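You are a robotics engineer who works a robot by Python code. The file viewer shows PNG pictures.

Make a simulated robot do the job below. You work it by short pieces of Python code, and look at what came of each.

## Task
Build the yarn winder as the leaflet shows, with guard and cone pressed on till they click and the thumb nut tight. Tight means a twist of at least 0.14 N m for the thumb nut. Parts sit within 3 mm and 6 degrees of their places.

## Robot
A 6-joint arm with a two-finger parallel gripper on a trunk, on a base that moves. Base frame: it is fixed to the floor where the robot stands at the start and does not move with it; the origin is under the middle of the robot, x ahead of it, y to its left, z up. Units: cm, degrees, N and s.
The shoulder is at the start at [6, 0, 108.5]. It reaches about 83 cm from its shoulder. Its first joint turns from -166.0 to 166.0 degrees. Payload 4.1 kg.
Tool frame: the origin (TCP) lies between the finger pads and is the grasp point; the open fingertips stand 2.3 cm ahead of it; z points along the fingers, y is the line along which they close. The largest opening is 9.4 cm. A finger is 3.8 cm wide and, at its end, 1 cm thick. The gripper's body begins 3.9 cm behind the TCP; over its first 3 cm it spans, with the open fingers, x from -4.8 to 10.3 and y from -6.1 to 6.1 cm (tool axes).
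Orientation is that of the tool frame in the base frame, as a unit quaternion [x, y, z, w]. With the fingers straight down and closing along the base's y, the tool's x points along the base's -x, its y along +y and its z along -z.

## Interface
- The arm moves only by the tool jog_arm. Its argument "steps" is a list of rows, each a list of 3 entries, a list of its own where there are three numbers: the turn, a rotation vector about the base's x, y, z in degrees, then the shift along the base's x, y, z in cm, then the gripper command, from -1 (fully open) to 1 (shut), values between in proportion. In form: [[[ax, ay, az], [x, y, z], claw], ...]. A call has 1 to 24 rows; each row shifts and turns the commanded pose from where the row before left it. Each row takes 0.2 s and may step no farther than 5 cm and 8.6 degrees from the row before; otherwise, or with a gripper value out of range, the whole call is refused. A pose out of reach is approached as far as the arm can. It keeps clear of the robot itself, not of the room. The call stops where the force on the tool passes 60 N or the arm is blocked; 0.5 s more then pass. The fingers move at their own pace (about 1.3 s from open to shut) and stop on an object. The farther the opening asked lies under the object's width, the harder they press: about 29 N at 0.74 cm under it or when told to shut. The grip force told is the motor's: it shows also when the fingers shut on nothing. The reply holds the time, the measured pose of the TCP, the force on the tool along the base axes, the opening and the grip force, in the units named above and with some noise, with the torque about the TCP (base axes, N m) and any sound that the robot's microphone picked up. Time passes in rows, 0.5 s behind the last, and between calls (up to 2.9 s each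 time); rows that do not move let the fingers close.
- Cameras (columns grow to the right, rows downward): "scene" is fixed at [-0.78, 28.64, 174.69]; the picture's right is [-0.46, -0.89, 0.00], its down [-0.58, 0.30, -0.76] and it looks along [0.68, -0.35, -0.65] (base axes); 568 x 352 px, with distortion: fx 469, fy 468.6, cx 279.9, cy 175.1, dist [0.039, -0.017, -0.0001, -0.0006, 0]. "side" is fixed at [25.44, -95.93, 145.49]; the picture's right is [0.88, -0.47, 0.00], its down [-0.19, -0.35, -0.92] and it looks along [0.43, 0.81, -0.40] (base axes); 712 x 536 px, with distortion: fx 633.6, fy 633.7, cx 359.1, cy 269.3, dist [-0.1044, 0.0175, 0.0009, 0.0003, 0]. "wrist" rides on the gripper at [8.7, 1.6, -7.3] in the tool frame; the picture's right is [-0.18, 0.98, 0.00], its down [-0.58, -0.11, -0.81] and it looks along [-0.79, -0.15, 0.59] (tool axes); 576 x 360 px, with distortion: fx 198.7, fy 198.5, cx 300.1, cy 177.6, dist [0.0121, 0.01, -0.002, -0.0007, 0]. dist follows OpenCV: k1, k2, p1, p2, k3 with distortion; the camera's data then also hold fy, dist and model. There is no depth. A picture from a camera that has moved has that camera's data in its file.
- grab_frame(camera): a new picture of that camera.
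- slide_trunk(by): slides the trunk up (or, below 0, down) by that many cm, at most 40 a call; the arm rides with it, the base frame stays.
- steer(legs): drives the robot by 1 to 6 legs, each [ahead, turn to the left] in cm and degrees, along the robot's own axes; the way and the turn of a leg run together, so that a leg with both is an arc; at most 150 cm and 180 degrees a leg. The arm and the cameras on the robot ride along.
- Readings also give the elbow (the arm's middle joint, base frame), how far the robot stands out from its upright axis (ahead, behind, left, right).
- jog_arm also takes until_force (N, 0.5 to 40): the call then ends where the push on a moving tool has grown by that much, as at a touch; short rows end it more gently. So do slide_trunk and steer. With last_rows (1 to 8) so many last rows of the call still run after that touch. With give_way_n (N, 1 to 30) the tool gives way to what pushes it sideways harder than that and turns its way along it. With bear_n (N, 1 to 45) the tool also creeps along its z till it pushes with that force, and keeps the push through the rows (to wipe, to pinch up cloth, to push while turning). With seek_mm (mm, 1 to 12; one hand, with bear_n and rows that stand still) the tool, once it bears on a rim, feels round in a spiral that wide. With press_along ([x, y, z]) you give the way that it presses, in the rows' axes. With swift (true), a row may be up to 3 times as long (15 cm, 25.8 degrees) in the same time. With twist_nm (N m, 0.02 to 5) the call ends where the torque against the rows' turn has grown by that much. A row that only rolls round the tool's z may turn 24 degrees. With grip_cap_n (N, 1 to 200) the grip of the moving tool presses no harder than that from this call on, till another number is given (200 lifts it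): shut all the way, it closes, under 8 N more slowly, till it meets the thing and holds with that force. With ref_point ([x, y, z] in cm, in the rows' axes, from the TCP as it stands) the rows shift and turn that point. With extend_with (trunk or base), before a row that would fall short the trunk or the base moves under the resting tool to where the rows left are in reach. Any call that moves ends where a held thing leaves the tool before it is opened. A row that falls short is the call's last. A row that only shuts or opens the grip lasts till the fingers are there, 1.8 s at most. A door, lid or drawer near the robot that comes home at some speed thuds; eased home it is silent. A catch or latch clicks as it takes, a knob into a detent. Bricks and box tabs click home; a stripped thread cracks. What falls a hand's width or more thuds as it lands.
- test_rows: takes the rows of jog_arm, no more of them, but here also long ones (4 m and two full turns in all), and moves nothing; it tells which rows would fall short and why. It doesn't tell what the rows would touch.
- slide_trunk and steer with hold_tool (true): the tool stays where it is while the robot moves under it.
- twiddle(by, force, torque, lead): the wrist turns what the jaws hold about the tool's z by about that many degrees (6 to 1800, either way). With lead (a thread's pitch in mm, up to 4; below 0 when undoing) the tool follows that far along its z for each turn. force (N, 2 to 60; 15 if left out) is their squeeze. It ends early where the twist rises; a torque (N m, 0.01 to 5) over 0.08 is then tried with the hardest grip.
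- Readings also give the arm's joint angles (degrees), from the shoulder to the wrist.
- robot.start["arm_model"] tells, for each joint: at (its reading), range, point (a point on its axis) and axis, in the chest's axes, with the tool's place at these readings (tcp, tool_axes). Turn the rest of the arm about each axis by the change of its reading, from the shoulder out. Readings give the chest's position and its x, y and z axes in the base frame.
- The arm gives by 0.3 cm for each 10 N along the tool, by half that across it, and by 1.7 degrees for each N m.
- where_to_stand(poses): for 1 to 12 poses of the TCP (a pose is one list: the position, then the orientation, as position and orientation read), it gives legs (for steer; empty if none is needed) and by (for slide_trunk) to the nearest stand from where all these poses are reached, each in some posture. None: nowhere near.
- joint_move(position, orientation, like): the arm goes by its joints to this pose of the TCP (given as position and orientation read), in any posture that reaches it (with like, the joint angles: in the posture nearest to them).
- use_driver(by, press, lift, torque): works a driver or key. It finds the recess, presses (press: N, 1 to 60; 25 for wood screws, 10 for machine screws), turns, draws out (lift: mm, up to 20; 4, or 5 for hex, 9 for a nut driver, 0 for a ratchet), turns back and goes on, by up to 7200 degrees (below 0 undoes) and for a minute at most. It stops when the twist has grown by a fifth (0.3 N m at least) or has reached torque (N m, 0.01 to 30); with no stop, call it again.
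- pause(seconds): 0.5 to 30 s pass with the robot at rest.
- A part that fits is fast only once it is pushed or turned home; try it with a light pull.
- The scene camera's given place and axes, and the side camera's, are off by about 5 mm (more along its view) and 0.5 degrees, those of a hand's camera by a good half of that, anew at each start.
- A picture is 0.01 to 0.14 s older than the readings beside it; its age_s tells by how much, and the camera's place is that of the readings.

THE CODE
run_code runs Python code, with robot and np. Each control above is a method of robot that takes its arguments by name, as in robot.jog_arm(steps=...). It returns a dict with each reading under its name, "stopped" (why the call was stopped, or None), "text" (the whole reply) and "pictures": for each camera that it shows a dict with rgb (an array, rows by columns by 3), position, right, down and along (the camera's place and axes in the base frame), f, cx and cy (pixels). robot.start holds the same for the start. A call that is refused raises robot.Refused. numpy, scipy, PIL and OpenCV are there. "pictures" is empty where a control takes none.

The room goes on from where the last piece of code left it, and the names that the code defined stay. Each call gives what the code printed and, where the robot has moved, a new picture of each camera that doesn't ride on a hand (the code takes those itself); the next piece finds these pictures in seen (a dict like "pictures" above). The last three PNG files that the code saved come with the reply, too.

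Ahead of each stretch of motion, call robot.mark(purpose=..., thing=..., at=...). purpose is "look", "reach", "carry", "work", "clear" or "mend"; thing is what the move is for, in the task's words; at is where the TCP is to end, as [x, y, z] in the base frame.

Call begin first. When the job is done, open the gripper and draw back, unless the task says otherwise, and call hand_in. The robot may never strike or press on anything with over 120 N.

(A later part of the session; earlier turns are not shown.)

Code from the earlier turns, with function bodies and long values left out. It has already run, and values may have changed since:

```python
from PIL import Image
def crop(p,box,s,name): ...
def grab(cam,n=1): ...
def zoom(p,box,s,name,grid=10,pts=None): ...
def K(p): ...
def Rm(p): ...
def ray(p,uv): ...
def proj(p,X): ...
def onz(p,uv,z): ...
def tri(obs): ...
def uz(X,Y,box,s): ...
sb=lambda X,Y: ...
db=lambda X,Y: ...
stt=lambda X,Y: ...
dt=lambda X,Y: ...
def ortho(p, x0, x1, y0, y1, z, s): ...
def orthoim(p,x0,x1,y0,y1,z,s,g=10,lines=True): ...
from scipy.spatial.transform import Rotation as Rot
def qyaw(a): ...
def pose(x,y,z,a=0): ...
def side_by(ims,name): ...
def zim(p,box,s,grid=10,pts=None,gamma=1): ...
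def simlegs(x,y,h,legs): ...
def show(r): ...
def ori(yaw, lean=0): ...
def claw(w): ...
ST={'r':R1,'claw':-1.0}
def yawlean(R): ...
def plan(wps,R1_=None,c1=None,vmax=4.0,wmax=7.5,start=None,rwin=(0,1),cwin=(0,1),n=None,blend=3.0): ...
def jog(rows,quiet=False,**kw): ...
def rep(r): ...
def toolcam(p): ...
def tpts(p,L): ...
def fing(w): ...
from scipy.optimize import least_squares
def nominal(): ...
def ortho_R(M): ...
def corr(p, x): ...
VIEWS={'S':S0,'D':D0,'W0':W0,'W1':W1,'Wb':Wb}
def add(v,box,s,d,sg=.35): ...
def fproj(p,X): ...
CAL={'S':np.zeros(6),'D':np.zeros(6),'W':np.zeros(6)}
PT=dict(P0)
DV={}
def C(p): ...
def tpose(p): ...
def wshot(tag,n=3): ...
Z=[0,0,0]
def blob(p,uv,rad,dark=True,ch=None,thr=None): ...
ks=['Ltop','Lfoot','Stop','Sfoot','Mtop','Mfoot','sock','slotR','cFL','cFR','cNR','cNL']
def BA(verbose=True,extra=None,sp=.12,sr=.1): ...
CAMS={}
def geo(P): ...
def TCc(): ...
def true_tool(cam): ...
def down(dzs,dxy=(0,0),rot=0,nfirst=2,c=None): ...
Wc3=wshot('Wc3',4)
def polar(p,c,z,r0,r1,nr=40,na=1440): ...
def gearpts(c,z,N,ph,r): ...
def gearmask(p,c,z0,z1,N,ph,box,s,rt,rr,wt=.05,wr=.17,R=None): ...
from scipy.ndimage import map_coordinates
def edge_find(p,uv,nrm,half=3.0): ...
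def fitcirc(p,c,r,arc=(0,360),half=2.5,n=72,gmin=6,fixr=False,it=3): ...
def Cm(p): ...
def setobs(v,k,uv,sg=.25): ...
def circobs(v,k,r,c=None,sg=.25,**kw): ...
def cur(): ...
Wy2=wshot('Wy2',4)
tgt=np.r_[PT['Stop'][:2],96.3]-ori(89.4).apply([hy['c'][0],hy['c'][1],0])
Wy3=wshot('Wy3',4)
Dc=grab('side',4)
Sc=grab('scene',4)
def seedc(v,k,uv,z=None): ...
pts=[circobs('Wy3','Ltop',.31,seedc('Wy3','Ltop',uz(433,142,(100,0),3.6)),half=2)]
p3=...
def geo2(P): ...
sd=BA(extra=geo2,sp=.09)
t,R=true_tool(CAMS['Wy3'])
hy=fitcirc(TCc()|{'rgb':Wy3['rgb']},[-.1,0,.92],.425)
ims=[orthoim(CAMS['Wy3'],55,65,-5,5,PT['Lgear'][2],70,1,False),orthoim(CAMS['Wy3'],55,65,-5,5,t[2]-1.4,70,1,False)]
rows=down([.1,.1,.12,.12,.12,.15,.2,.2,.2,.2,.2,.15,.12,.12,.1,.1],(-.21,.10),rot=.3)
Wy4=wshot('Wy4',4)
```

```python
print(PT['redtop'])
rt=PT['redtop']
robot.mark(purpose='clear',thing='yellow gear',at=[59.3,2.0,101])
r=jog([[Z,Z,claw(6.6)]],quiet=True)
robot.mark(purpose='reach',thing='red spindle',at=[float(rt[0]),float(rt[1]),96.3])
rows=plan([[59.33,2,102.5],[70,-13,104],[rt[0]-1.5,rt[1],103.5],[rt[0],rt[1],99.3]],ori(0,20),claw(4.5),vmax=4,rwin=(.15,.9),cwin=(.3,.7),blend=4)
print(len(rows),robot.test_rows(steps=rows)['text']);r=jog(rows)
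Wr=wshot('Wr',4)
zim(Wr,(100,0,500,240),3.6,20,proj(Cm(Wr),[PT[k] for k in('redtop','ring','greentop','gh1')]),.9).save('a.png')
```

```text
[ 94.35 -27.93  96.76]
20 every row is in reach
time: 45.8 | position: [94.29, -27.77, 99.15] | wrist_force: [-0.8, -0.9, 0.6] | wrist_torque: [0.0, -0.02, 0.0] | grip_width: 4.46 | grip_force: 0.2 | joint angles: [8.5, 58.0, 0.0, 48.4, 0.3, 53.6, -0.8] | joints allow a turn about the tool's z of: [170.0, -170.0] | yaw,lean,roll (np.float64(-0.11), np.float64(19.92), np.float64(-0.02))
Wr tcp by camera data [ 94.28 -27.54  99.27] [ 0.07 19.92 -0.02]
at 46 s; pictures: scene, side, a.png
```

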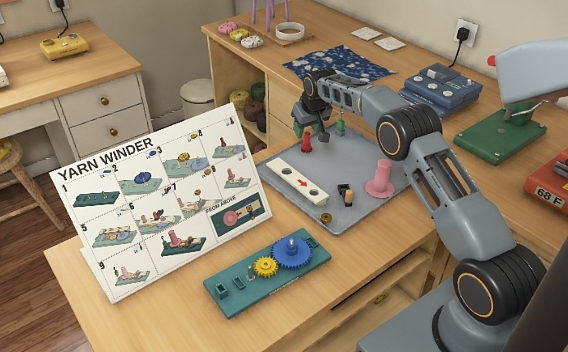

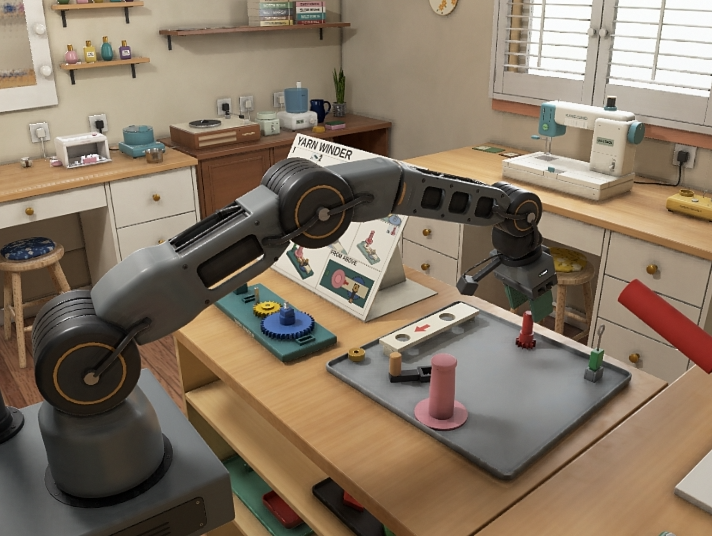

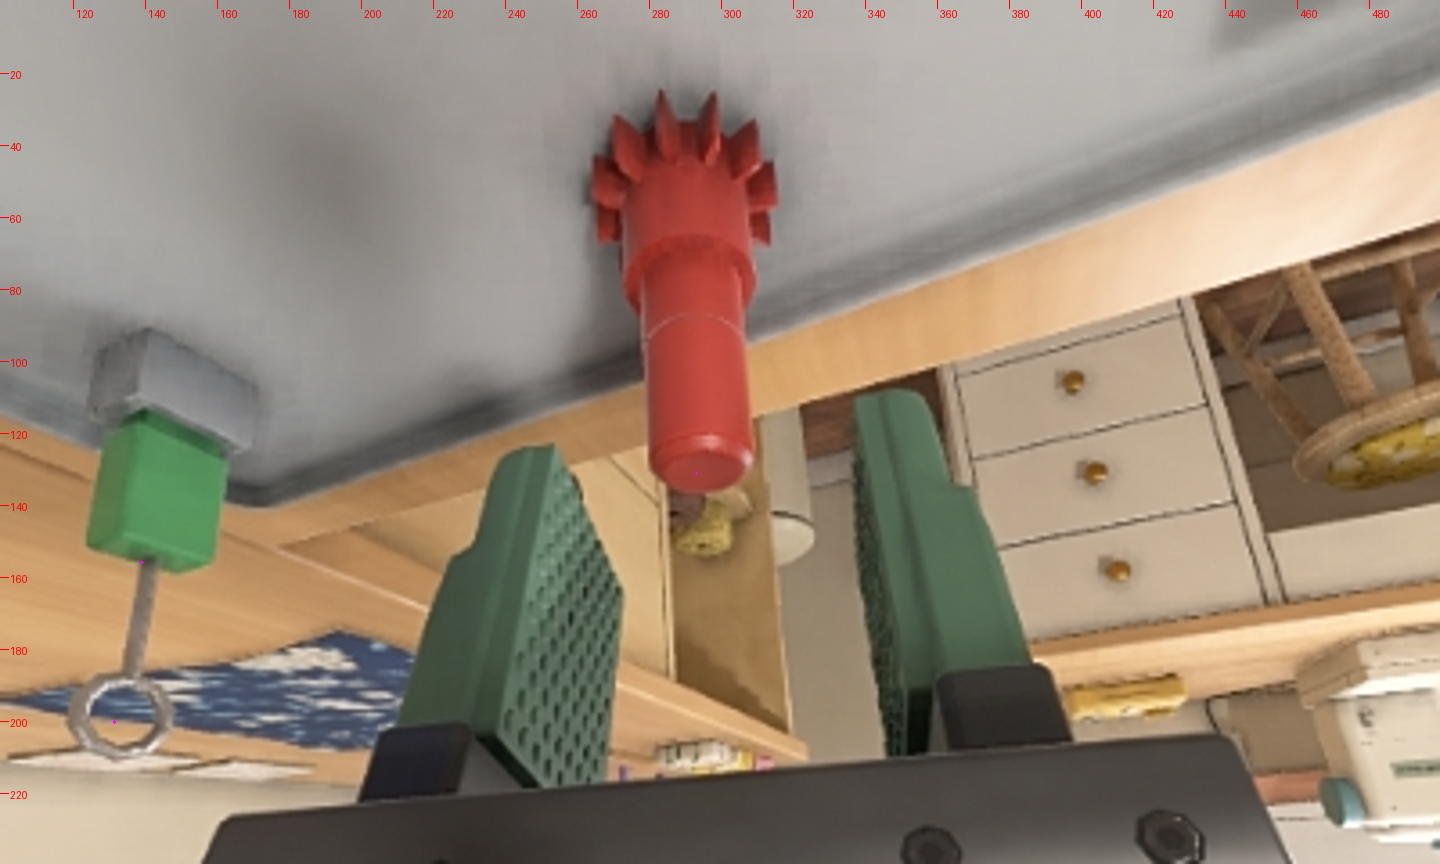

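```python
zim(Wr,(250,15,330,145),9,10,None,.8).save('a.png')
zim(Wr,(110,80,180,215),9,10,None,.9).save('b.png')
```

```text
at 46 s; pictures: a.png, b.png
```

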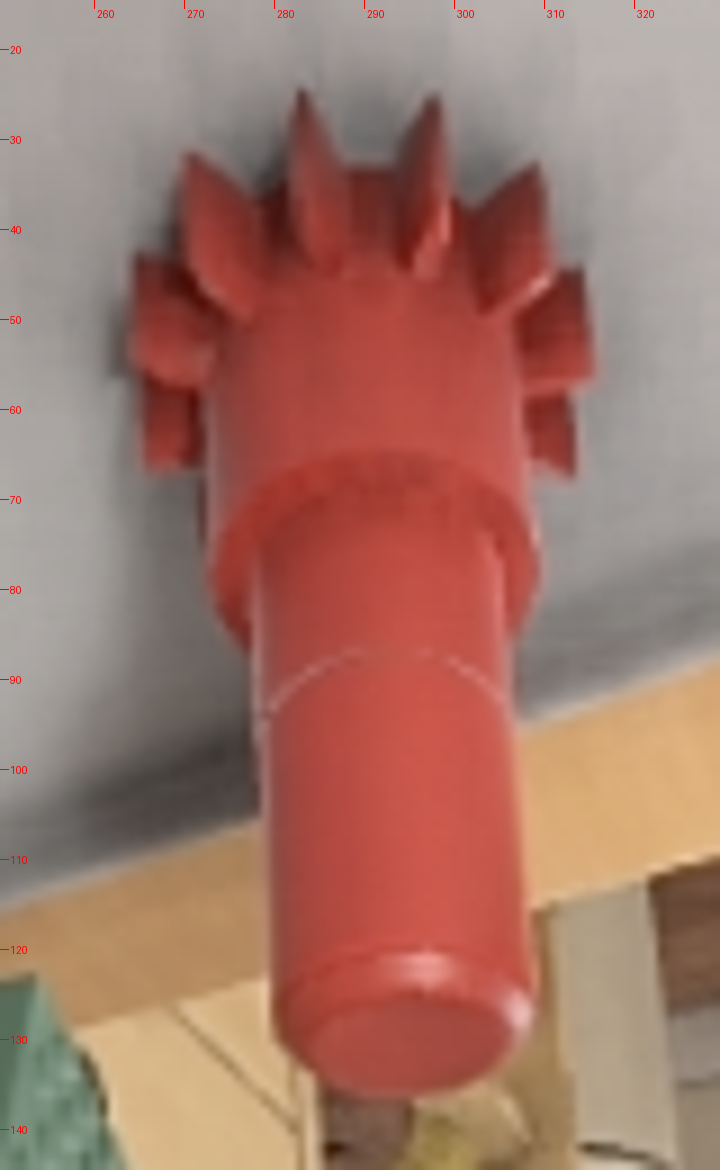

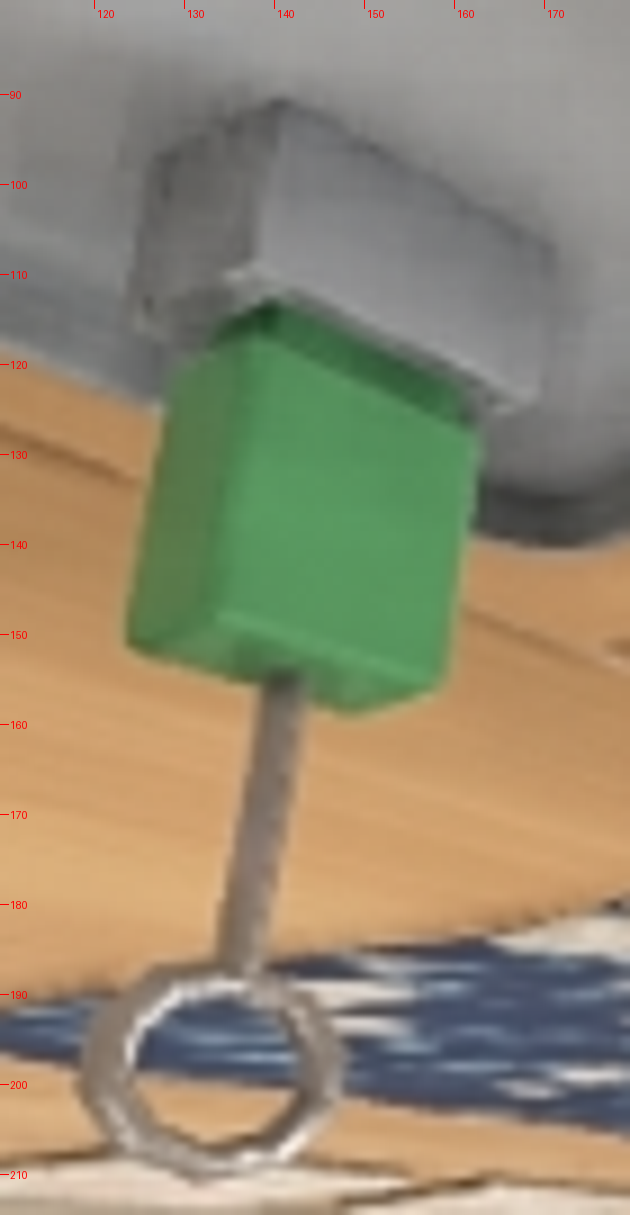

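```python
add('Wr',(250,15),9,dict(redtop=(406,1046,.5)))
add('Wr',(110,80),9,dict(ring=(213,1068,.4),greentop=(286,668,.6)))
tips=[(137,253),(190,151),(303,88),(435,93),(538,163),(581,268)]
for i,xy in enumerate(tips): add('Wr',(250,15),9,{'rt%d'%i:xy})
cam=Cm(Wr)
for i,xy in enumerate(tips): PT['rt%d'%i]=onz(cam,uz(*xy,(250,15),9),90.5)
PT['redph']=None;del PT['redph']
def geo3(P):
    T=np.array([P['rt%d'%i] for i in range(6)]);d=T[:,:2]-P['redtop'][:2];rr=np.linalg.norm(d,axis=1)
    return np.r_[geo2(P),(T[:,2]-T[:,2].mean())/.02,(T[:,2].mean()-(P['yeltop'][2]-1.48))/.05,(rr-rr.mean())/.03,(P['ring']-P['greentop'])[:2]/.05]
sd=BA(extra=geo3,sp=.09,verbose=False)
print(CAL['W'],DV['Wr'][:3]@Rm(Wr))
for k in('redtop','ring','greentop'):print(k,PT[k],sd[k])
T=np.array([PT['rt%d'%i] for i in range(6)]);d=T[:,:2]-PT['redtop'][:2];print(T[:,2],np.linalg.norm(d,axis=1),np.degrees(np.arctan2(d[:,1],d[:,0]))%30)
t,R=true_tool(CAMS['Wr']);print(t,yawlean(R))
rt=PT['redtop']
def axz(cam,uv,c,r=0):
    d=ray(cam,np.array(uv,float));h=np.linalg.norm(np.array(c[:2])-cam['position'][:2])-r
    return cam['position'][2]+d[2]*h/np.linalg.norm(d[:2])
print('collar top',axz(CAMS['Wr'],uz(378,452,(250,15),9),rt,1.25),'line',axz(CAMS['Wr'],uz(385,647,(250,15),9),rt,.9))
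for xy in[(272,990),(534,990),(208,570),(541,570)]:
    d=ray(CAMS['Wr'],uz(*xy,(250,15),9));v=rt[:2]-CAMS['Wr']['position'][:2];print('half width',(d[0]*v[1]-d[1]*v[0])/np.linalg.norm(d[:2]))
```

```text
[ 0.02 -0.28  0.43 -0.3   0.4   0.07] [-0.03 -0.13 -0.03]
redtop [ 94.48 -27.86  96.69] [0.1  0.07 0.12]
ring [ 96.87 -41.05  99.15] [0.1  0.08 0.13]
greentop [ 96.89 -41.04  95.47] [0.11 0.09 0.14]
[90.49 90.49 90.49 90.49 90.49 90.49] [1.68 1.67 1.67 1.68 1.68 1.68] [ 1.39  1.46  0.41 29.75 29.49 29.37]
[ 94.26 -27.67  99.23] (np.float64(0.09), np.float64(19.92), np.float64(0.04))
collar top 93.0886722788206 line 94.29904486684873
half width 0.8785718182335636
half width -0.8720812042564372
half width 1.2072191019167413
half width -1.180085888227554
at 46 s; pictures: none, as the robot has not moved
```

```python
rows=plan([[rt[0],rt[1],98.0],[rt[0],rt[1],96.2]],ori(0,20),claw(3.4),vmax=1.1,start=(t,R),rwin=(0,.6),cwin=(0,.6))
r=jog(rows+[[Z,Z,claw(3.4)],[Z,Z,1.0]])
Wr2=wshot('Wr2',4)
zim(Wr2,(240,30,360,200),7,10,None,.8).save('a.png')
```

```text
time: 47.9 | position: [94.51, -28.28, 96.22] | wrist_force: [0.0, -0.8, -0.8] | mean force: [-0.13, 0.07, 0.18] | wrist_torque: [0.0, 0.01, -0.01] | grip_width: 1.7 | grip_force: 29.2 | joint angles: [8.9, 60.6, 0.0, 48.8, 0.5, 50.7, -1.3] | joints allow a turn about the tool's z of: [170.0, -170.0] | yaw,lean,roll (np.float64(-0.11), np.float64(19.92), np.float64(-0.02))
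Wr2 tcp by camera data [ 94.52 -28.12  96.27] [ 0.07 19.96 -0.07]
at 48 s; pictures: scene, side, a.png
```

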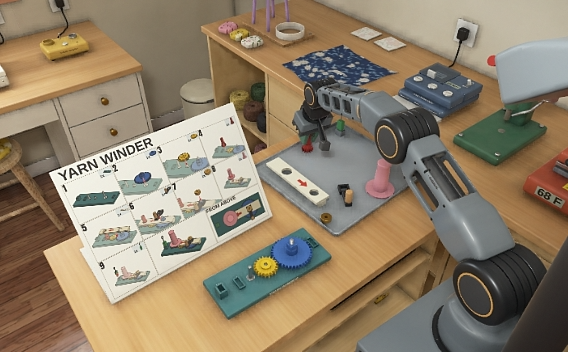

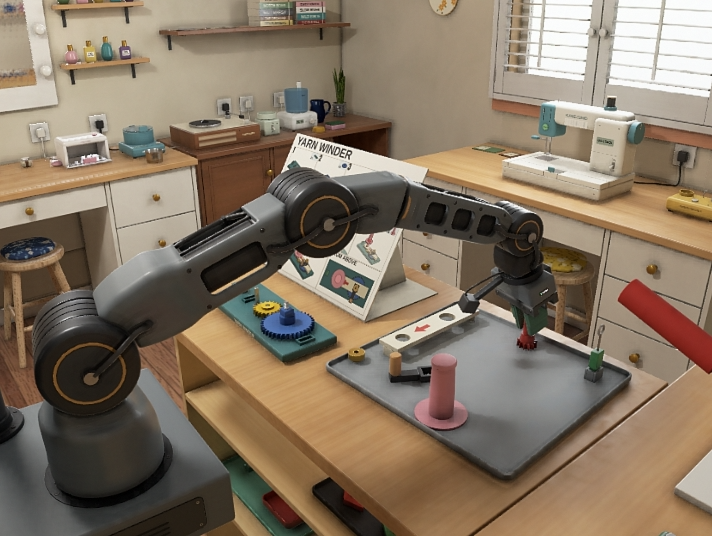

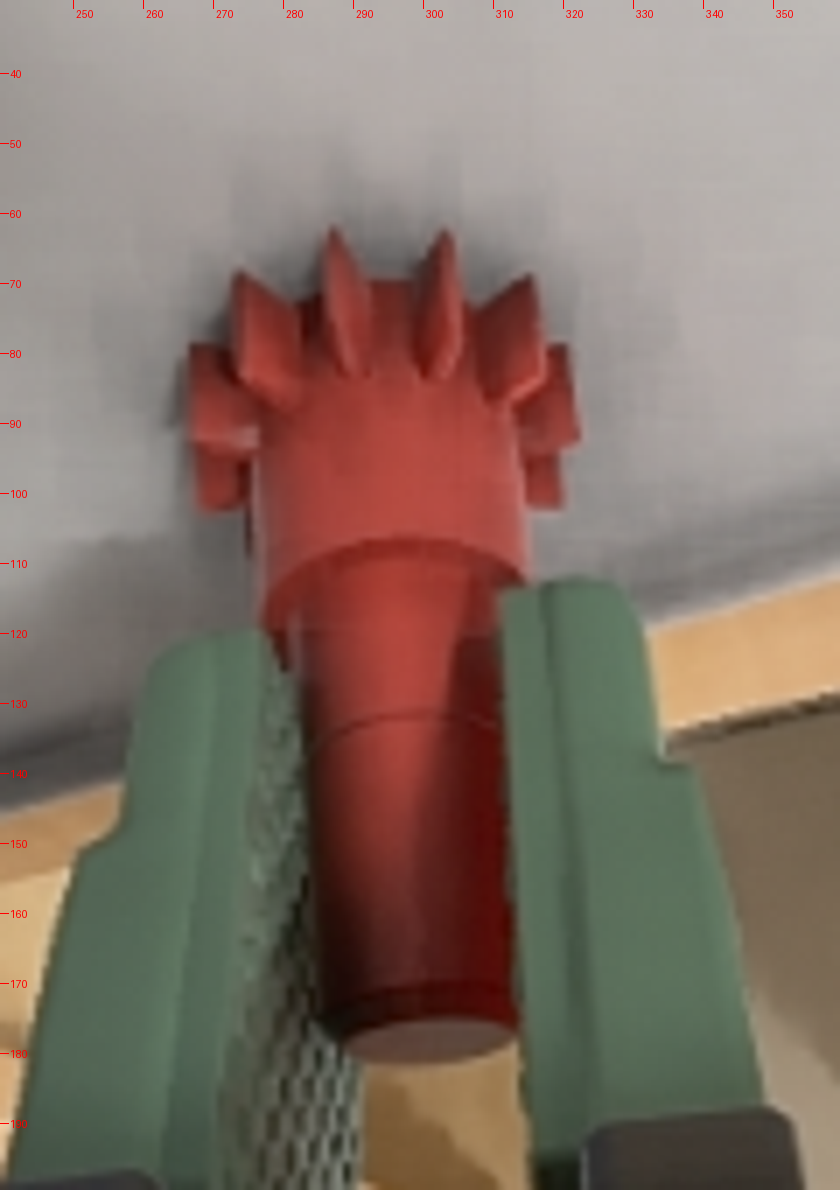

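```python
def handcam(p): return TCc()|{'rgb':p['rgb']}
def fitpose(cam,model,uvs,p0,R0,sg=.4,prior=None):
    model=np.array(model,float);uvs=np.array(uvs,float);sg=np.ones(len(model))*sg
    def f(x):
        R=Rot.from_rotvec(x[3:],degrees=True)*R0
        e=((fproj(cam,x[:3]+R.apply(model))-uvs)/sg[:,None]).ravel()
        return e if prior is None else np.r_[e,(x-np.r_[p0,0,0,0])/np.array(prior)]
    s=least_squares(f,np.r_[p0,0,0,0]);sd=np.sqrt(np.diag(np.linalg.inv(s.jac.T@s.jac)))
    print('fit',s.x,'sd',sd,'res',np.abs(s.fun).max().round(2))
    return s.x[:3],Rot.from_rotvec(s.x[3:],degrees=True)*R0
ang=np.degrees(np.arctan2(d[:,1],d[:,0])) if False else np.degrees(np.arctan2(*(T[:,:2]-rt[:2]).T[::-1]))
ang=np.round(ang/30)*30;print(ang)
redm=[[1.68*np.cos(a),1.68*np.sin(a),0] for a in np.radians(ang)]+[[0,0,6.2]]
uvs=[uz(x,y,(240,30),7) for x,y in[(190,345),(240,271),(333,229),(446,231),(530,275),(565,343),(420,1040)]]
Rn=ori(0,20)
pr,Rr=fitpose(TCc(),redm,uvs,Rn.inv().apply([0,0,-5.74]),Rn.inv(),prior=[.2,.05,.1,1,1,5])
print('bottom offset (world)',Rn.apply(pr),'axis',(Rn*Rr).as_rotvec(degrees=True))
CH=[np.array([94.53,-28.14,96.25]),ori(0,20)]
def jog(rows,quiet=False,**kw):
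    for i in range(0,len(rows),24):
        part=rows[i:i+24];r=robot.jog_arm(steps=part,**kw);ST['r']=r;ST['claw']=part[-1][2]
        n=len(part)
        if r['stopped']:
            import re;m=re.search(r'row (\d+)',r['stopped']+r['text']);n=int(m.group(1)) if m else n
        for a,s,c in part[:n]:
            CH[0]=CH[0]+s;CH[1]=Rot.from_rotvec(a,degrees=True)*CH[1]
        if r['stopped'] or kw.get('bear_n'):
            CH[0][2]=cur()[0][2];break
    if not quiet: rep(r);print('   aim',CH[0],np.array(yawlean(CH[1])),'measured',cur()[0])
    return r
def go(wps,R=None,w=None,**kw): return plan(wps,R,None if w is None else claw(w),start=(CH[0].copy(),CH[1]),**kw)
Rp=ori(-6.7,20);tgt=PT['Mtop']+[0,0,.7]-Rp.apply(pr);print(tgt)
rows=go([[94.3,-28.1,103.5],[68,-12,105.5],[tgt[0],tgt[1],105.5],tgt],Rp,vmax=3.6,rwin=(.2,.8),blend=3.5)
print(len(rows),robot.test_rows(steps=rows)['text'])
```

```text
[-120. -150. -180.  150.  120.   90.]
fit [ 1.92 -0.03  5.37 -0.59  0.16 -0.82] sd [0.02 0.01 0.04 0.37 0.75 0.48] res 1.2
bottom offset (world) [ 0.03 -0.03 -5.7 ] axis [0.28 0.16 0.98]
[ 58.64   6.07 101.8 ]
23 every row is in reach
at 48 s; pictures: scene, side
```

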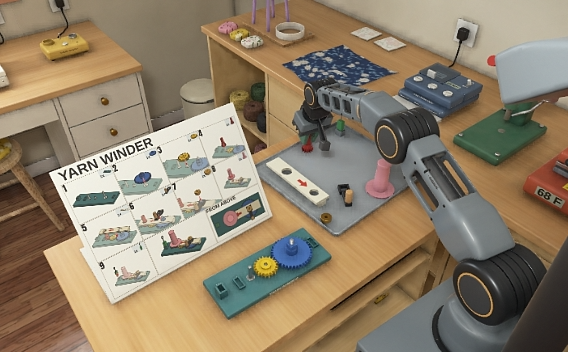

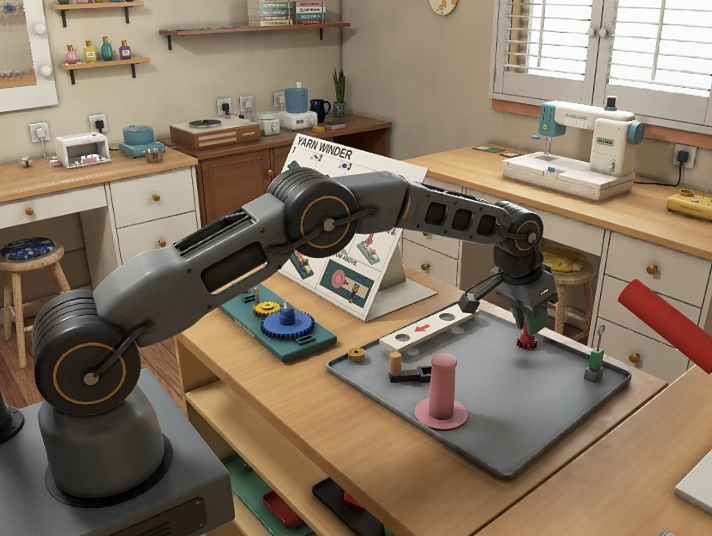

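```python
Rp=ori(-7.5,20);tgt=PT['Mtop']+[0,0,.6]-Rp.apply(pr)
robot.mark(purpose='carry',thing='red spindle',at=[float(tgt[0]),float(tgt[1]),97.65])
rows=go([[94.3,-28.1,103.5],[68,-12,105.5],[tgt[0],tgt[1],105.5],tgt+[0,0,1.0]],Rp,vmax=4.2,rwin=(.2,.8),blend=3.5)+down([.4,.3,.2,.1])
print(len(rows));r=jog(rows)
Wr3=wshot('Wr3',4);Dc=grab('side',4);Sc=grab('scene',4)
zim(Wr3,(60,0,460,220),3.6,20,proj(Cm(Wr3),[PT[k] for k in ks]),.9).save('a.png')
side_by([zim(Dc,(215,235,315,335),7,10,proj(C(Dc),[PT[k] for k in ks])),zim(Sc,(205,205,305,305),7,10,proj(C(Sc),[PT[k] for k in ks]))],'b.png')
```

```text
23
time: 52.9 | position: [58.59, 6.04, 101.6] | wrist_force: [0.4, -0.4, -0.4] | wrist_torque: [0.0, 0.0, 0.01] | grip_width: 1.7 | grip_force: 29.0 | joint angles: [-44.7, 20.2, 0.0, 108.5, -25.2, 43.9, 77.3] | joints allow a turn about the tool's z of: [90.0, -250.0] | yaw,lean,roll (np.float64(-7.69), np.float64(19.97), np.float64(0.04))
   aim [ 58.64   6.07 101.7 ] [-7.5 20.   0. ] measured [ 58.61   6.08 101.63]
Wr3 tcp by camera data [ 58.62   6.11 101.66] [-7.54 19.99 -0.08]
at 53 s; pictures: scene, side, a.png, b.png
```

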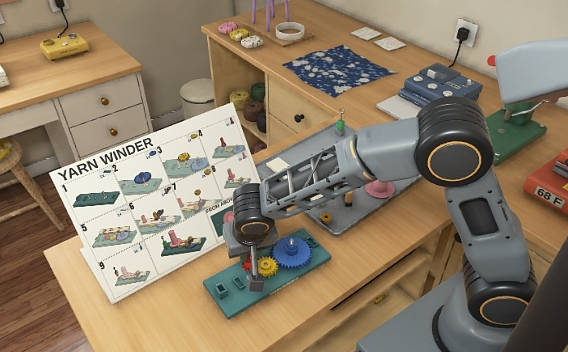

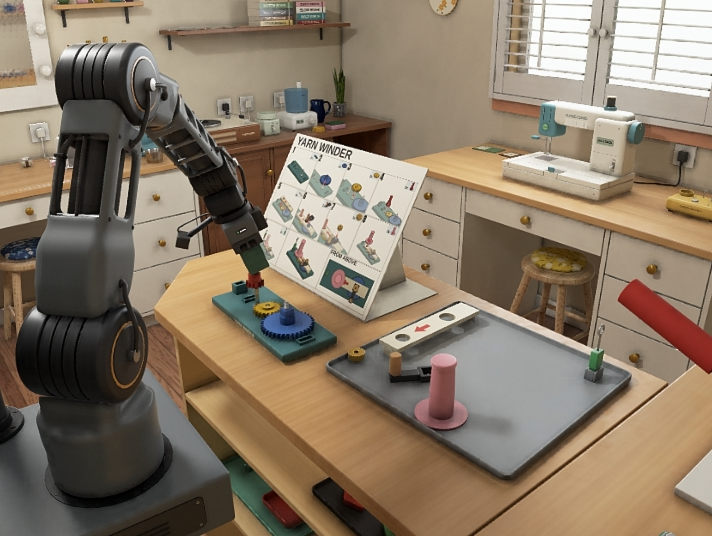

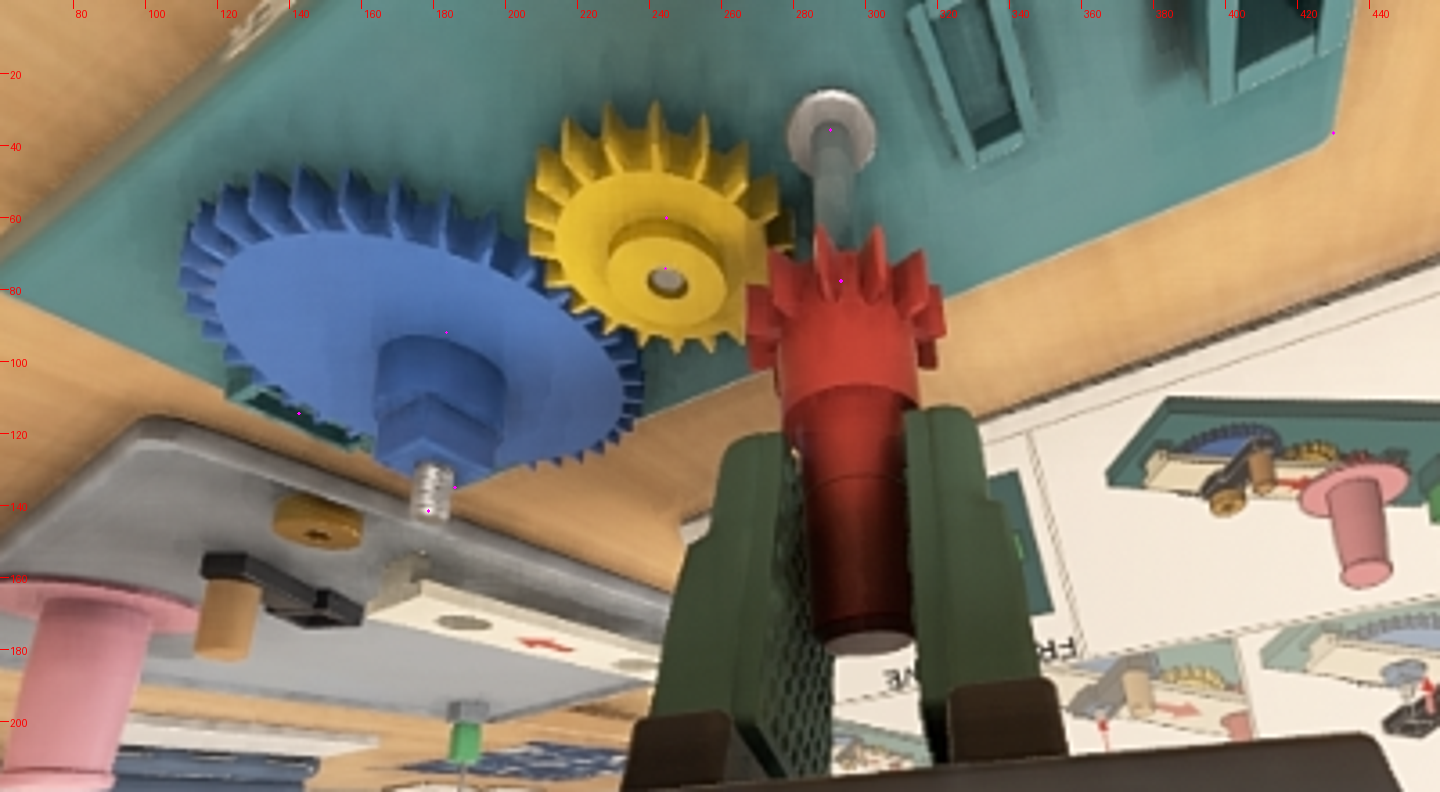

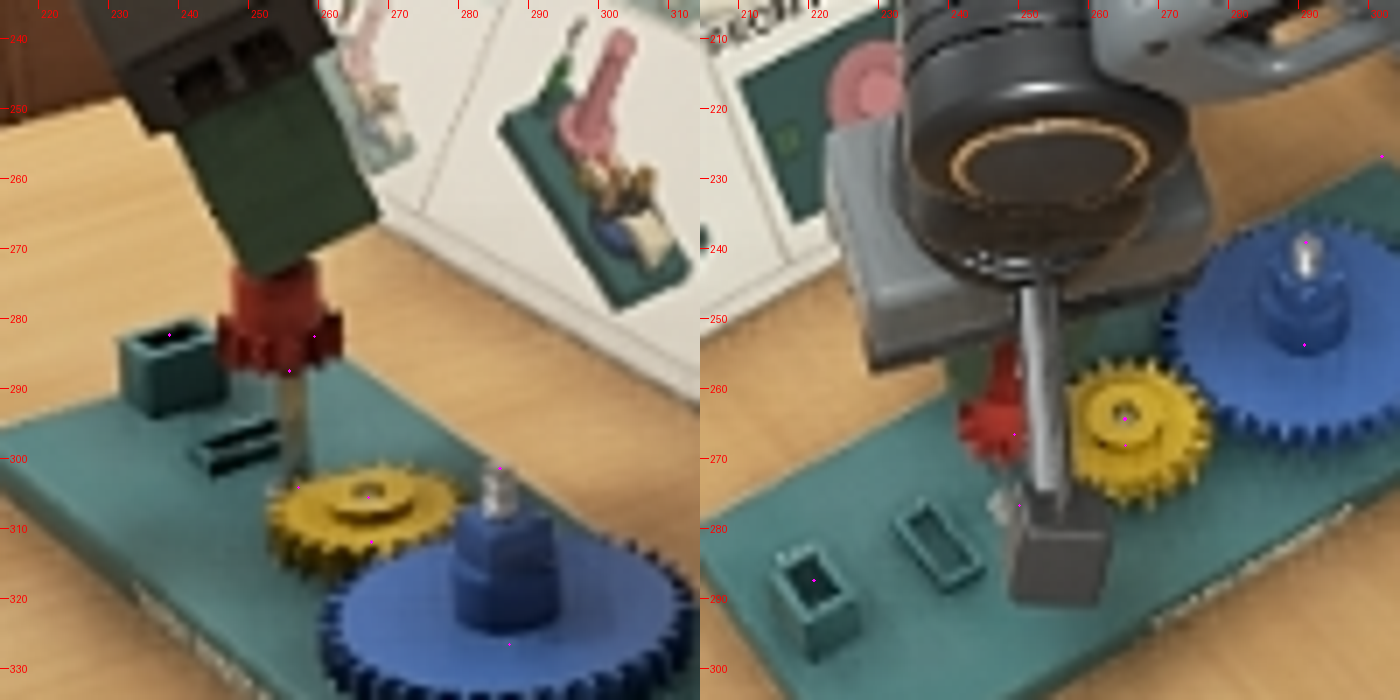

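```python
PT['Shub']=PT['Sfoot']+[0,0,1.5];PT['Sgear']=PT['Sfoot']+[0,0,1.05]
pts=[circobs('Wr3','Mfoot',.84,arc=(40,320),sg=.4),circobs('Wr3','Shub',.425,half=1.5,arc=(-100,100)),circobs('Wr3','Lgear',4.19,arc=[(-60,70),(120,300)],half=3,n=200,sg=.4)]
f=fitcirc(C(Wr3),PT['Shub'],1.2);print(f['c'],f['r'],f['uv']);setobs('Wr3','Shub',f['uv']);pts.append(f['pts'])
add('Wr3',(60,0),3.6,dict(Ltop=(430,514,.5),nuttop=(316,535,.5),gh2=(464,622,.5)))
pts4=[circobs('Wy4','Ltop',.31,seedc('Wy4','Ltop',uz(321,260,(100,0),3.6)),half=2),circobs('Wy4','Shub',.425,seedc('Wy4','Shub',uz(722,569,(100,0),3.6)),half=1.5,arc=(0,180),sg=.5),circobs('Wy4','Lgear',4.19,arc=[(0,70),(125,190)],half=4,n=200,sg=.4)]
f=fitcirc(C(Wy4),seedc('Wy4','Shub',uz(722,569,(100,0),3.6)),1.2);print(f['c'],f['r'],f['uv']);setobs('Wy4','Shub',f['uv'])
def geo4(P): return np.r_[geo3(P),(P['Shub']-P['Sfoot'])[:2]/.03]
sd=BA(extra=geo4,sp=.09)
for k in['Ltop','Lgear','Sfoot','Shub','Mfoot','Mtop']:print(k,PT[k],sd[k])
t,R=true_tool(CAMS['Wr3'])
pr,Rr=fitpose(TCc(),redm,uvs,Rn.inv().apply([0,0,-5.74]),Rn.inv(),prior=[.2,.05,.1,1,1,5])
b=t+R.apply(pr);print(t,yawlean(R),'bore bottom',b,'post',PT['Mtop'],(R*Rr).as_rotvec(degrees=True))
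P=polar(CAMS['Wr3'],PT['Shub'],PT['Lgear'][2],2.3,2.6).astype(float);P=(P[...,0]-P[...,2]).mean(0);a=np.radians(np.arange(1440)/4);zc=(P-P.mean())@np.exp(20j*a);print('yellow phase',np.degrees(np.angle(zc))/20%18)
zim(Wr3,(100,0,340,160),5,20,np.vstack(pts),.9).save('a.png')
ring=np.vstack([gearpts(b,b[2]+h,12,(R*Rr).as_rotvec(degrees=True)[2],1.68) for h in(0,1.05)])
side_by([zim(Dc,(235,265,280,315),14,10,proj(CAMS['D'],ring)),zim(Sc,(230,245,275,295),14,10,proj(CAMS['S'],ring))],'b.png')
```

```text
Wr3 Mfoot [58.87  6.03 91.93] r 0.877 med 0.27 n 56 [290.49  37.97]
Wr3 Shub [59.28  2.12 93.43] r 0.383 med 0.13 n 34 [244.31  75.93]
Wr3 Lgear [60.5  -4.87 93.02] r 4.184 med 0.13 n 137 [183.41 103.37]
[59.51  2.03 93.43] 1.2000578372889557 [245.01  78.5 ]
Wy4 Ltop [60.48 -4.86 96.86] r 0.315 med 0.12 n 71 [189.4   72.92]
Wy4 Shub [59.36  2.11 93.43] r 0.434 med 0.10 n 28 [300.21 158.01]
Wy4 Lgear [60.38 -4.95 93.02] r 4.223 med 0.13 n 63 [228.14   8.73]
[59.36  2.12 93.43] 1.2187067519034822 [300.15 158.06]
cost 41.650989337392325 S [ 0.12 -0.06 -0.01  0.07 -0.33  0.  ] D [ 0.12  0.2  -0.91  0.05  0.19  0.33]
W [ 0.02 -0.27  0.41 -0.34  0.38  0.08] sd [0.02 0.08 0.08 0.1  0.08 0.07] fing [ 1.8   0.08  2.23  2.53 -4.84  2.18  3.98] cam in tool [ 8.47  1.54 -6.85]
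S []
D []
W0 fit-cam [-0.05  0.02  0.02] read-cam [-0.1  -0.02 -0.02] rot [-0.02  0.06  0.03] W0 []
W1 fit-cam [0.02 0.08 0.03] read-cam [-0.01  0.05  0.04] rot [-0.03  0.04 -0.01] W1 []
Wb fit-cam [ 0.06  0.06 -0.03] read-cam [ 0.03  0.1  -0.02] rot [ 0.   -0.02 -0.01] Wb []
Wb2 fit-cam [ 0.04 -0.11 -0.04] read-cam [ 0.05 -0.23 -0.11] rot [-0.01 -0.   -0.  ] Wb2 []
Wc fit-cam [-0.05 -0.09 -0.12] read-cam [-0.08 -0.19 -0.15] rot [ 0.05 -0.02  0.03] Wc []
Wc3 fit-cam [ 0.   -0.15  0.05] read-cam [ 0.09 -0.18 -0.03] rot [ 0.   -0.02  0.05] Wc3 []
Wy fit-cam [0.09 0.04 0.01] read-cam [ 0.19  0.08 -0.01] rot [0.02 0.01 0.02] Wy []
Wy3 fit-cam [ 0.08 -0.02 -0.06] read-cam [-0.04  0.01 -0.13] rot [ 0.05 -0.05 -0.01] Wy3 []
Wy4 fit-cam [-0.01  0.11 -0.16] read-cam [ 0.02  0.21 -0.12] rot [-0.11  0.01  0.01] Wy4 []
Wr fit-cam [-0.02 -0.14 -0.02] read-cam [ 0.01 -0.23 -0.12] rot [-0.01 -0.   -0.06] Wr []
Wr3 fit-cam [-0.09 -0.04 -0.06] read-cam [-0.03 -0.07 -0.06] rot [ 0.02  0.01 -0.04] Wr3 []
Ltop [60.34 -4.83 96.93] [0.05 0.05 0.11]
Lgear [60.33 -4.85 93.05] [0.05 0.05 0.11]
Sfoot [59.29  2.07 91.99] [0.06 0.05 0.11]
Shub [59.32  2.05 93.49] [0.06 0.05 0.11]
Mfoot [58.7   6.01 91.99] [0.06 0.06 0.11]
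Mtop [58.69  6.01 95.46] [0.06 0.06 0.11]
fit [ 1.92 -0.03  5.35 -0.6   0.18 -0.8 ] sd [0.02 0.01 0.04 0.38 0.75 0.48] res 1.22
[ 58.53   6.08 101.6 ] (np.float64(-7.52), np.float64(19.96), np.float64(-0.05)) bore bottom [58.55  6.05 95.91] post [58.69  6.01 95.46] [ 0.35  0.19 -6.56]
yellow phase 7.596097728875857
at 53 s; pictures: a.png, b.png
```

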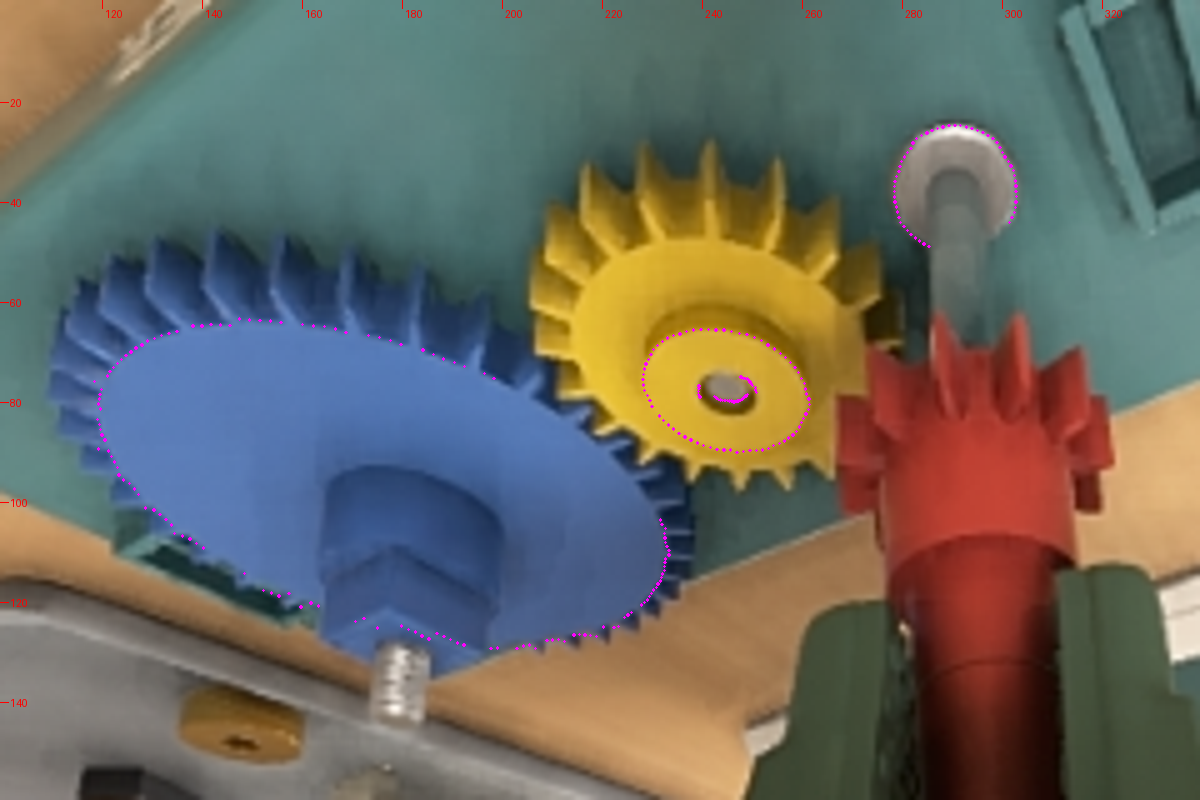

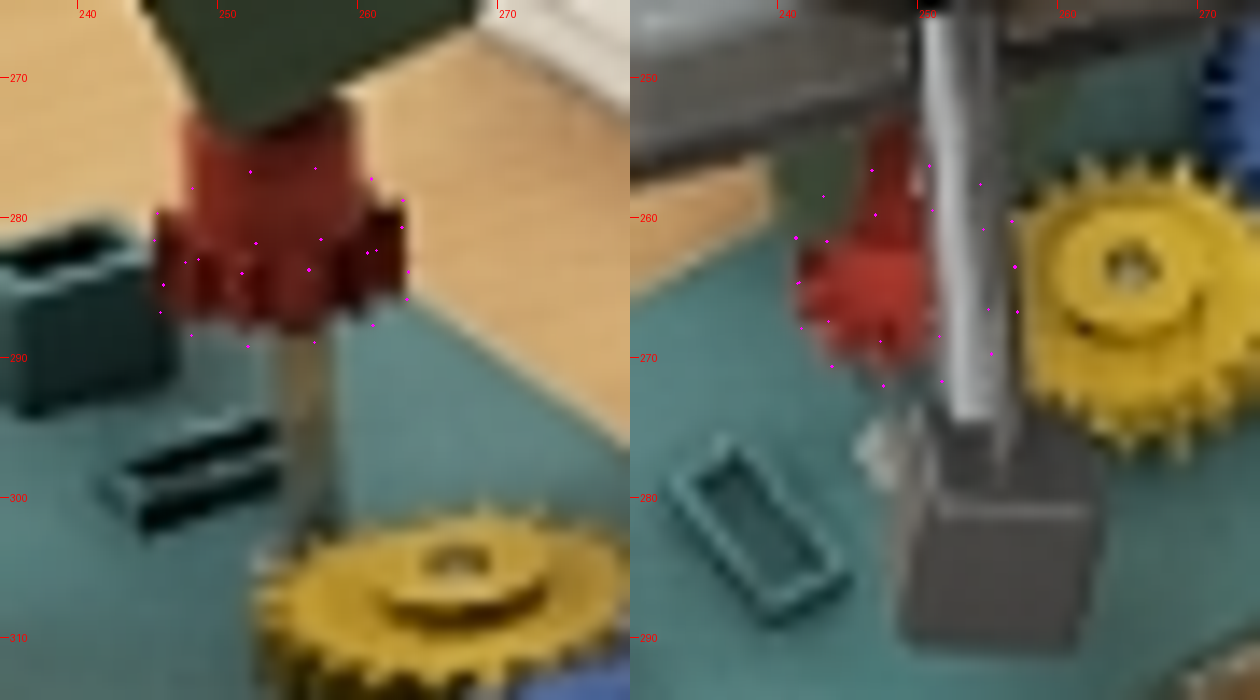

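```python
rows=down([.08,.1,.12,.12,.12,.15,.25,.35,.4,.4,.35,.25,.2,.2,.25,.25,.2,.15,.12,.12,.1,.1],(.12,-.04))
print(sum(x[1][2] for x in rows))
r=jog(rows,until_force=4)
Wr4=wshot('Wr4',4)
zim(Wr4,(60,0,460,220),3.6,20,None,.9).save('a.png')
```

```text
-4.38
time: 55.0 | position: [58.76, 5.97, 101.06] | wrist_force: [0.9, -1.0, -1.4] | wrist_torque: [-0.08, -0.05, 0.04] | grip_width: 1.7 | grip_force: 28.7 | joint angles: [-44.6, 20.9, 0.0, 108.6, -25.7, 43.3, 77.7] | joints allow a turn about the tool's z of: [90.0, -250.0] | stopped in row 8: the force on the tool changed by as much as was asked; the commanded pose now lies on the row's line, as far along as the tool got | yaw,lean,roll (np.float64(-7.69), np.float64(19.97), np.float64(0.04))
   aim [ 58.76   6.03 101.09] [-7.5 20.   0. ] measured [ 58.71   6.04 101.09]
Wr4 tcp by camera data [ 58.67   6.1  101.12] [-7.67 20.06  0.18]
at 55 s; pictures: scene, side, a.png
```

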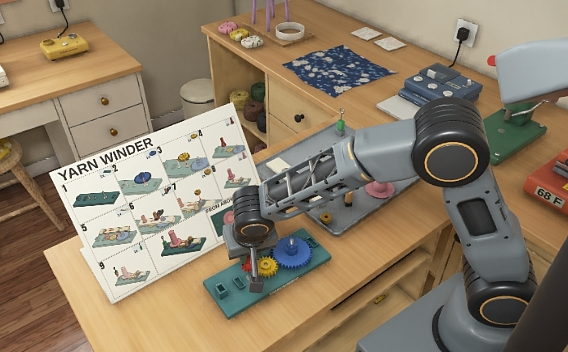

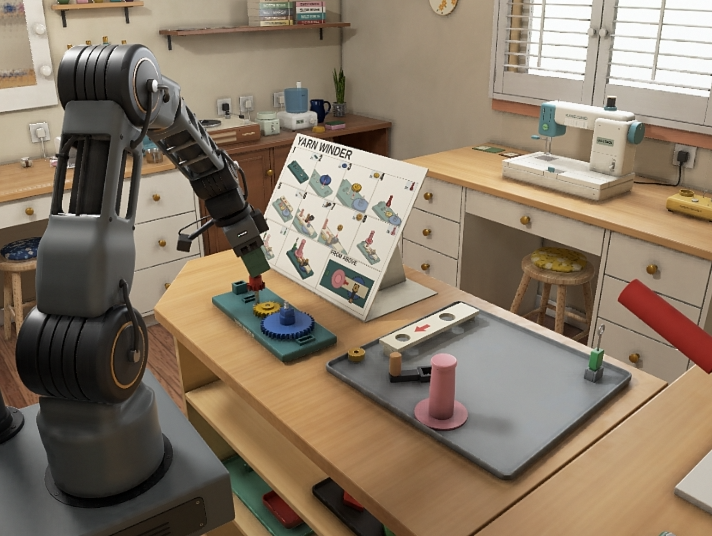

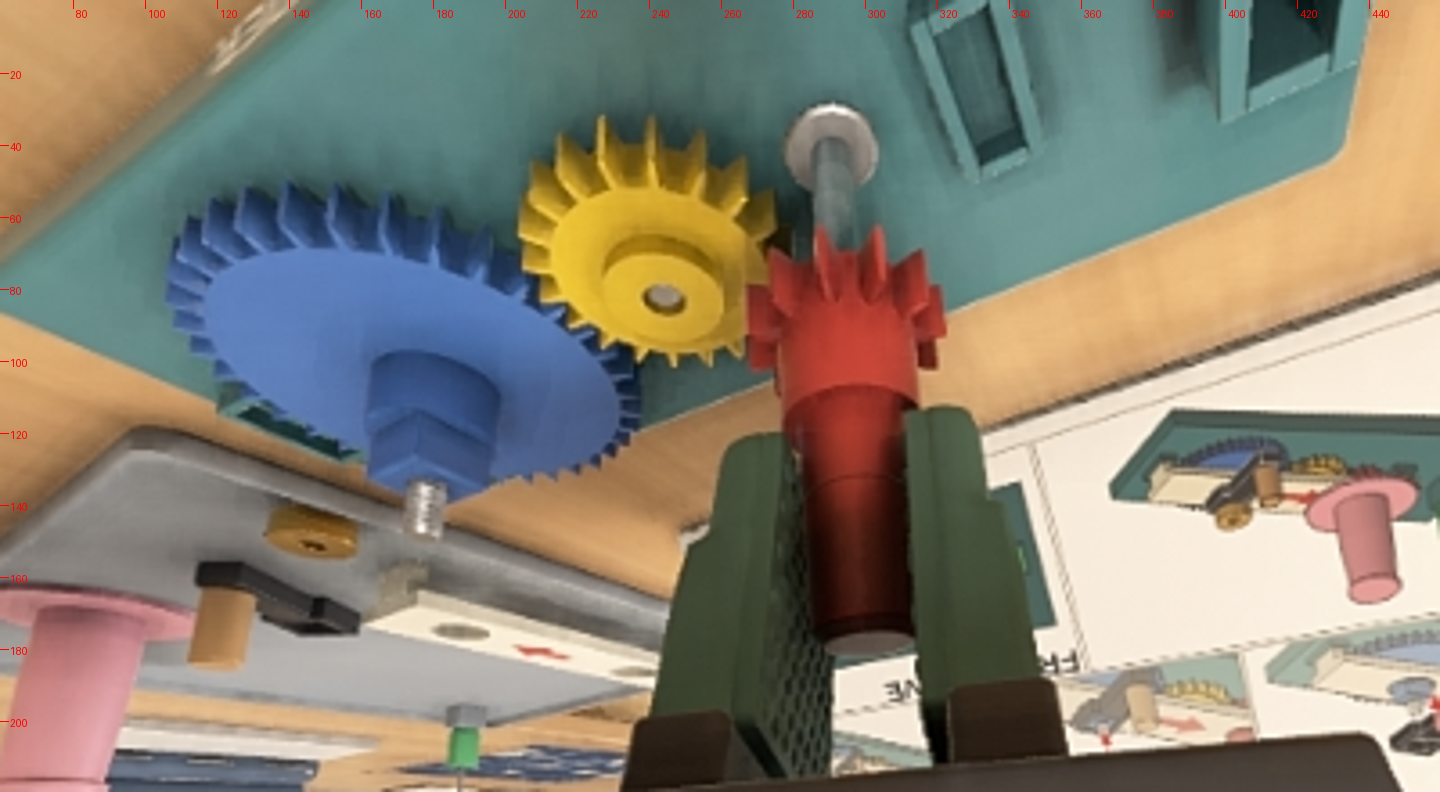

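```python
def track(pa,pb,X,half=9,cama=None,camb=None):
    # where the patch round X in view a lies in view b (patch warped by the level plane through X)
    cama=cama or pa;camb=camb or pb
    ub=fproj(camb,X)[0];g=np.stack(np.meshgrid(np.arange(-half,half+1),np.arange(-half,half+1)),-1).reshape(-1,2)+ub
    Wp=onz(camb,g,X[2]);ua=fproj(cama,Wp)
    def samp(p,u): 
        im=p['rgb'].astype(float);v=np.stack([map_coordinates(im[...,c],[u[:,1],u[:,0]],order=1,mode='nearest') for c in range(3)],1)
        v-=v.mean(0);return (v/np.linalg.norm(v)).ravel()
    A=samp(pa,ua)
    best=min(((np.sum((samp(pb,g+[dx,dy])-A)**2),dx,dy) for dx in range(-4,5) for dy in range(-4,5)))
    s=least_squares(lambda x:samp(pb,g+x)-A,[best[1]+.01,best[2]+.01],diff_step=None,x_scale=1,method='lm')
    return ub+s.x,2*s.cost
def locate(p,obs,sp=.1,sr=.08):
    c0=Cm(p);X=np.array([o[0] for o in obs]);U_=np.array([o[1] for o in obs]);sg=np.array([o[2] for o in obs])[:,None]
    s=least_squares(lambda x:np.r_[((fproj(corr(c0,x),X)-U_)/sg).ravel(),x/np.array([sp]*3+[sr]*3)],np.zeros(6),loss='soft_l1',f_scale=2)
    cam=corr(c0,s.x);print('located, shift',s.x[:3]@Rm(c0),'rot',s.x[3:],'res',np.round(fproj(cam,X)-U_,2).tolist());CAMS[p['tag']]=cam
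    return cam
obs=[]
for k in('Mfoot','Shub','nuttop','gh2'):
    uv,c=track(Wr3,Wr4,PT[k],12,CAMS['Wr3'],Cm(Wr4));print(k,uv,c);obs.append((PT[k],uv,.3))
cam=locate(Wr4,obs);t,R=true_tool(cam);b=t+R.apply(pr);print(t,yawlean(R),'bore bottom',b,'post',PT['Mtop'])
Dc=grab('side',8)
ring=np.vstack([gearpts(b,b[2]+h,12,(R*Rr).as_rotvec(degrees=True)[2],1.68) for h in(0,1.05)])
ax=[PT['Mfoot']+[0,0,h] for h in np.arange(0,8,.5)]
side_by([zim(Dc,(235,265,280,315),14,10,proj(CAMS['D'],np.r_[ring,ax])),zim(Wr4,(260,20,330,110),8,10,proj(cam,np.r_[ring,ax]))],'b.png')
```

```text
Mfoot [290.51  42.21] 0.03684190634651521
Shub [244.11  82.82] 0.02620330129873391
nuttop [146.45 150.85] 0.04290050241642806
gh2 [187.54 174.76] 0.023877689066122733
located, shift [-0.01  0.04 -0.06] rot [0.03 0.04 0.01] res [[0.02, -0.09], [-0.07, 0.11], [-0.01, -0.01], [0.17, -0.1]]
[ 58.7    6.08 101.02] (np.float64(-7.63), np.float64(20.04), np.float64(0.16)) bore bottom [58.72  6.03 95.34] post [58.69  6.01 95.46]
at 55 s; pictures: b.png
```

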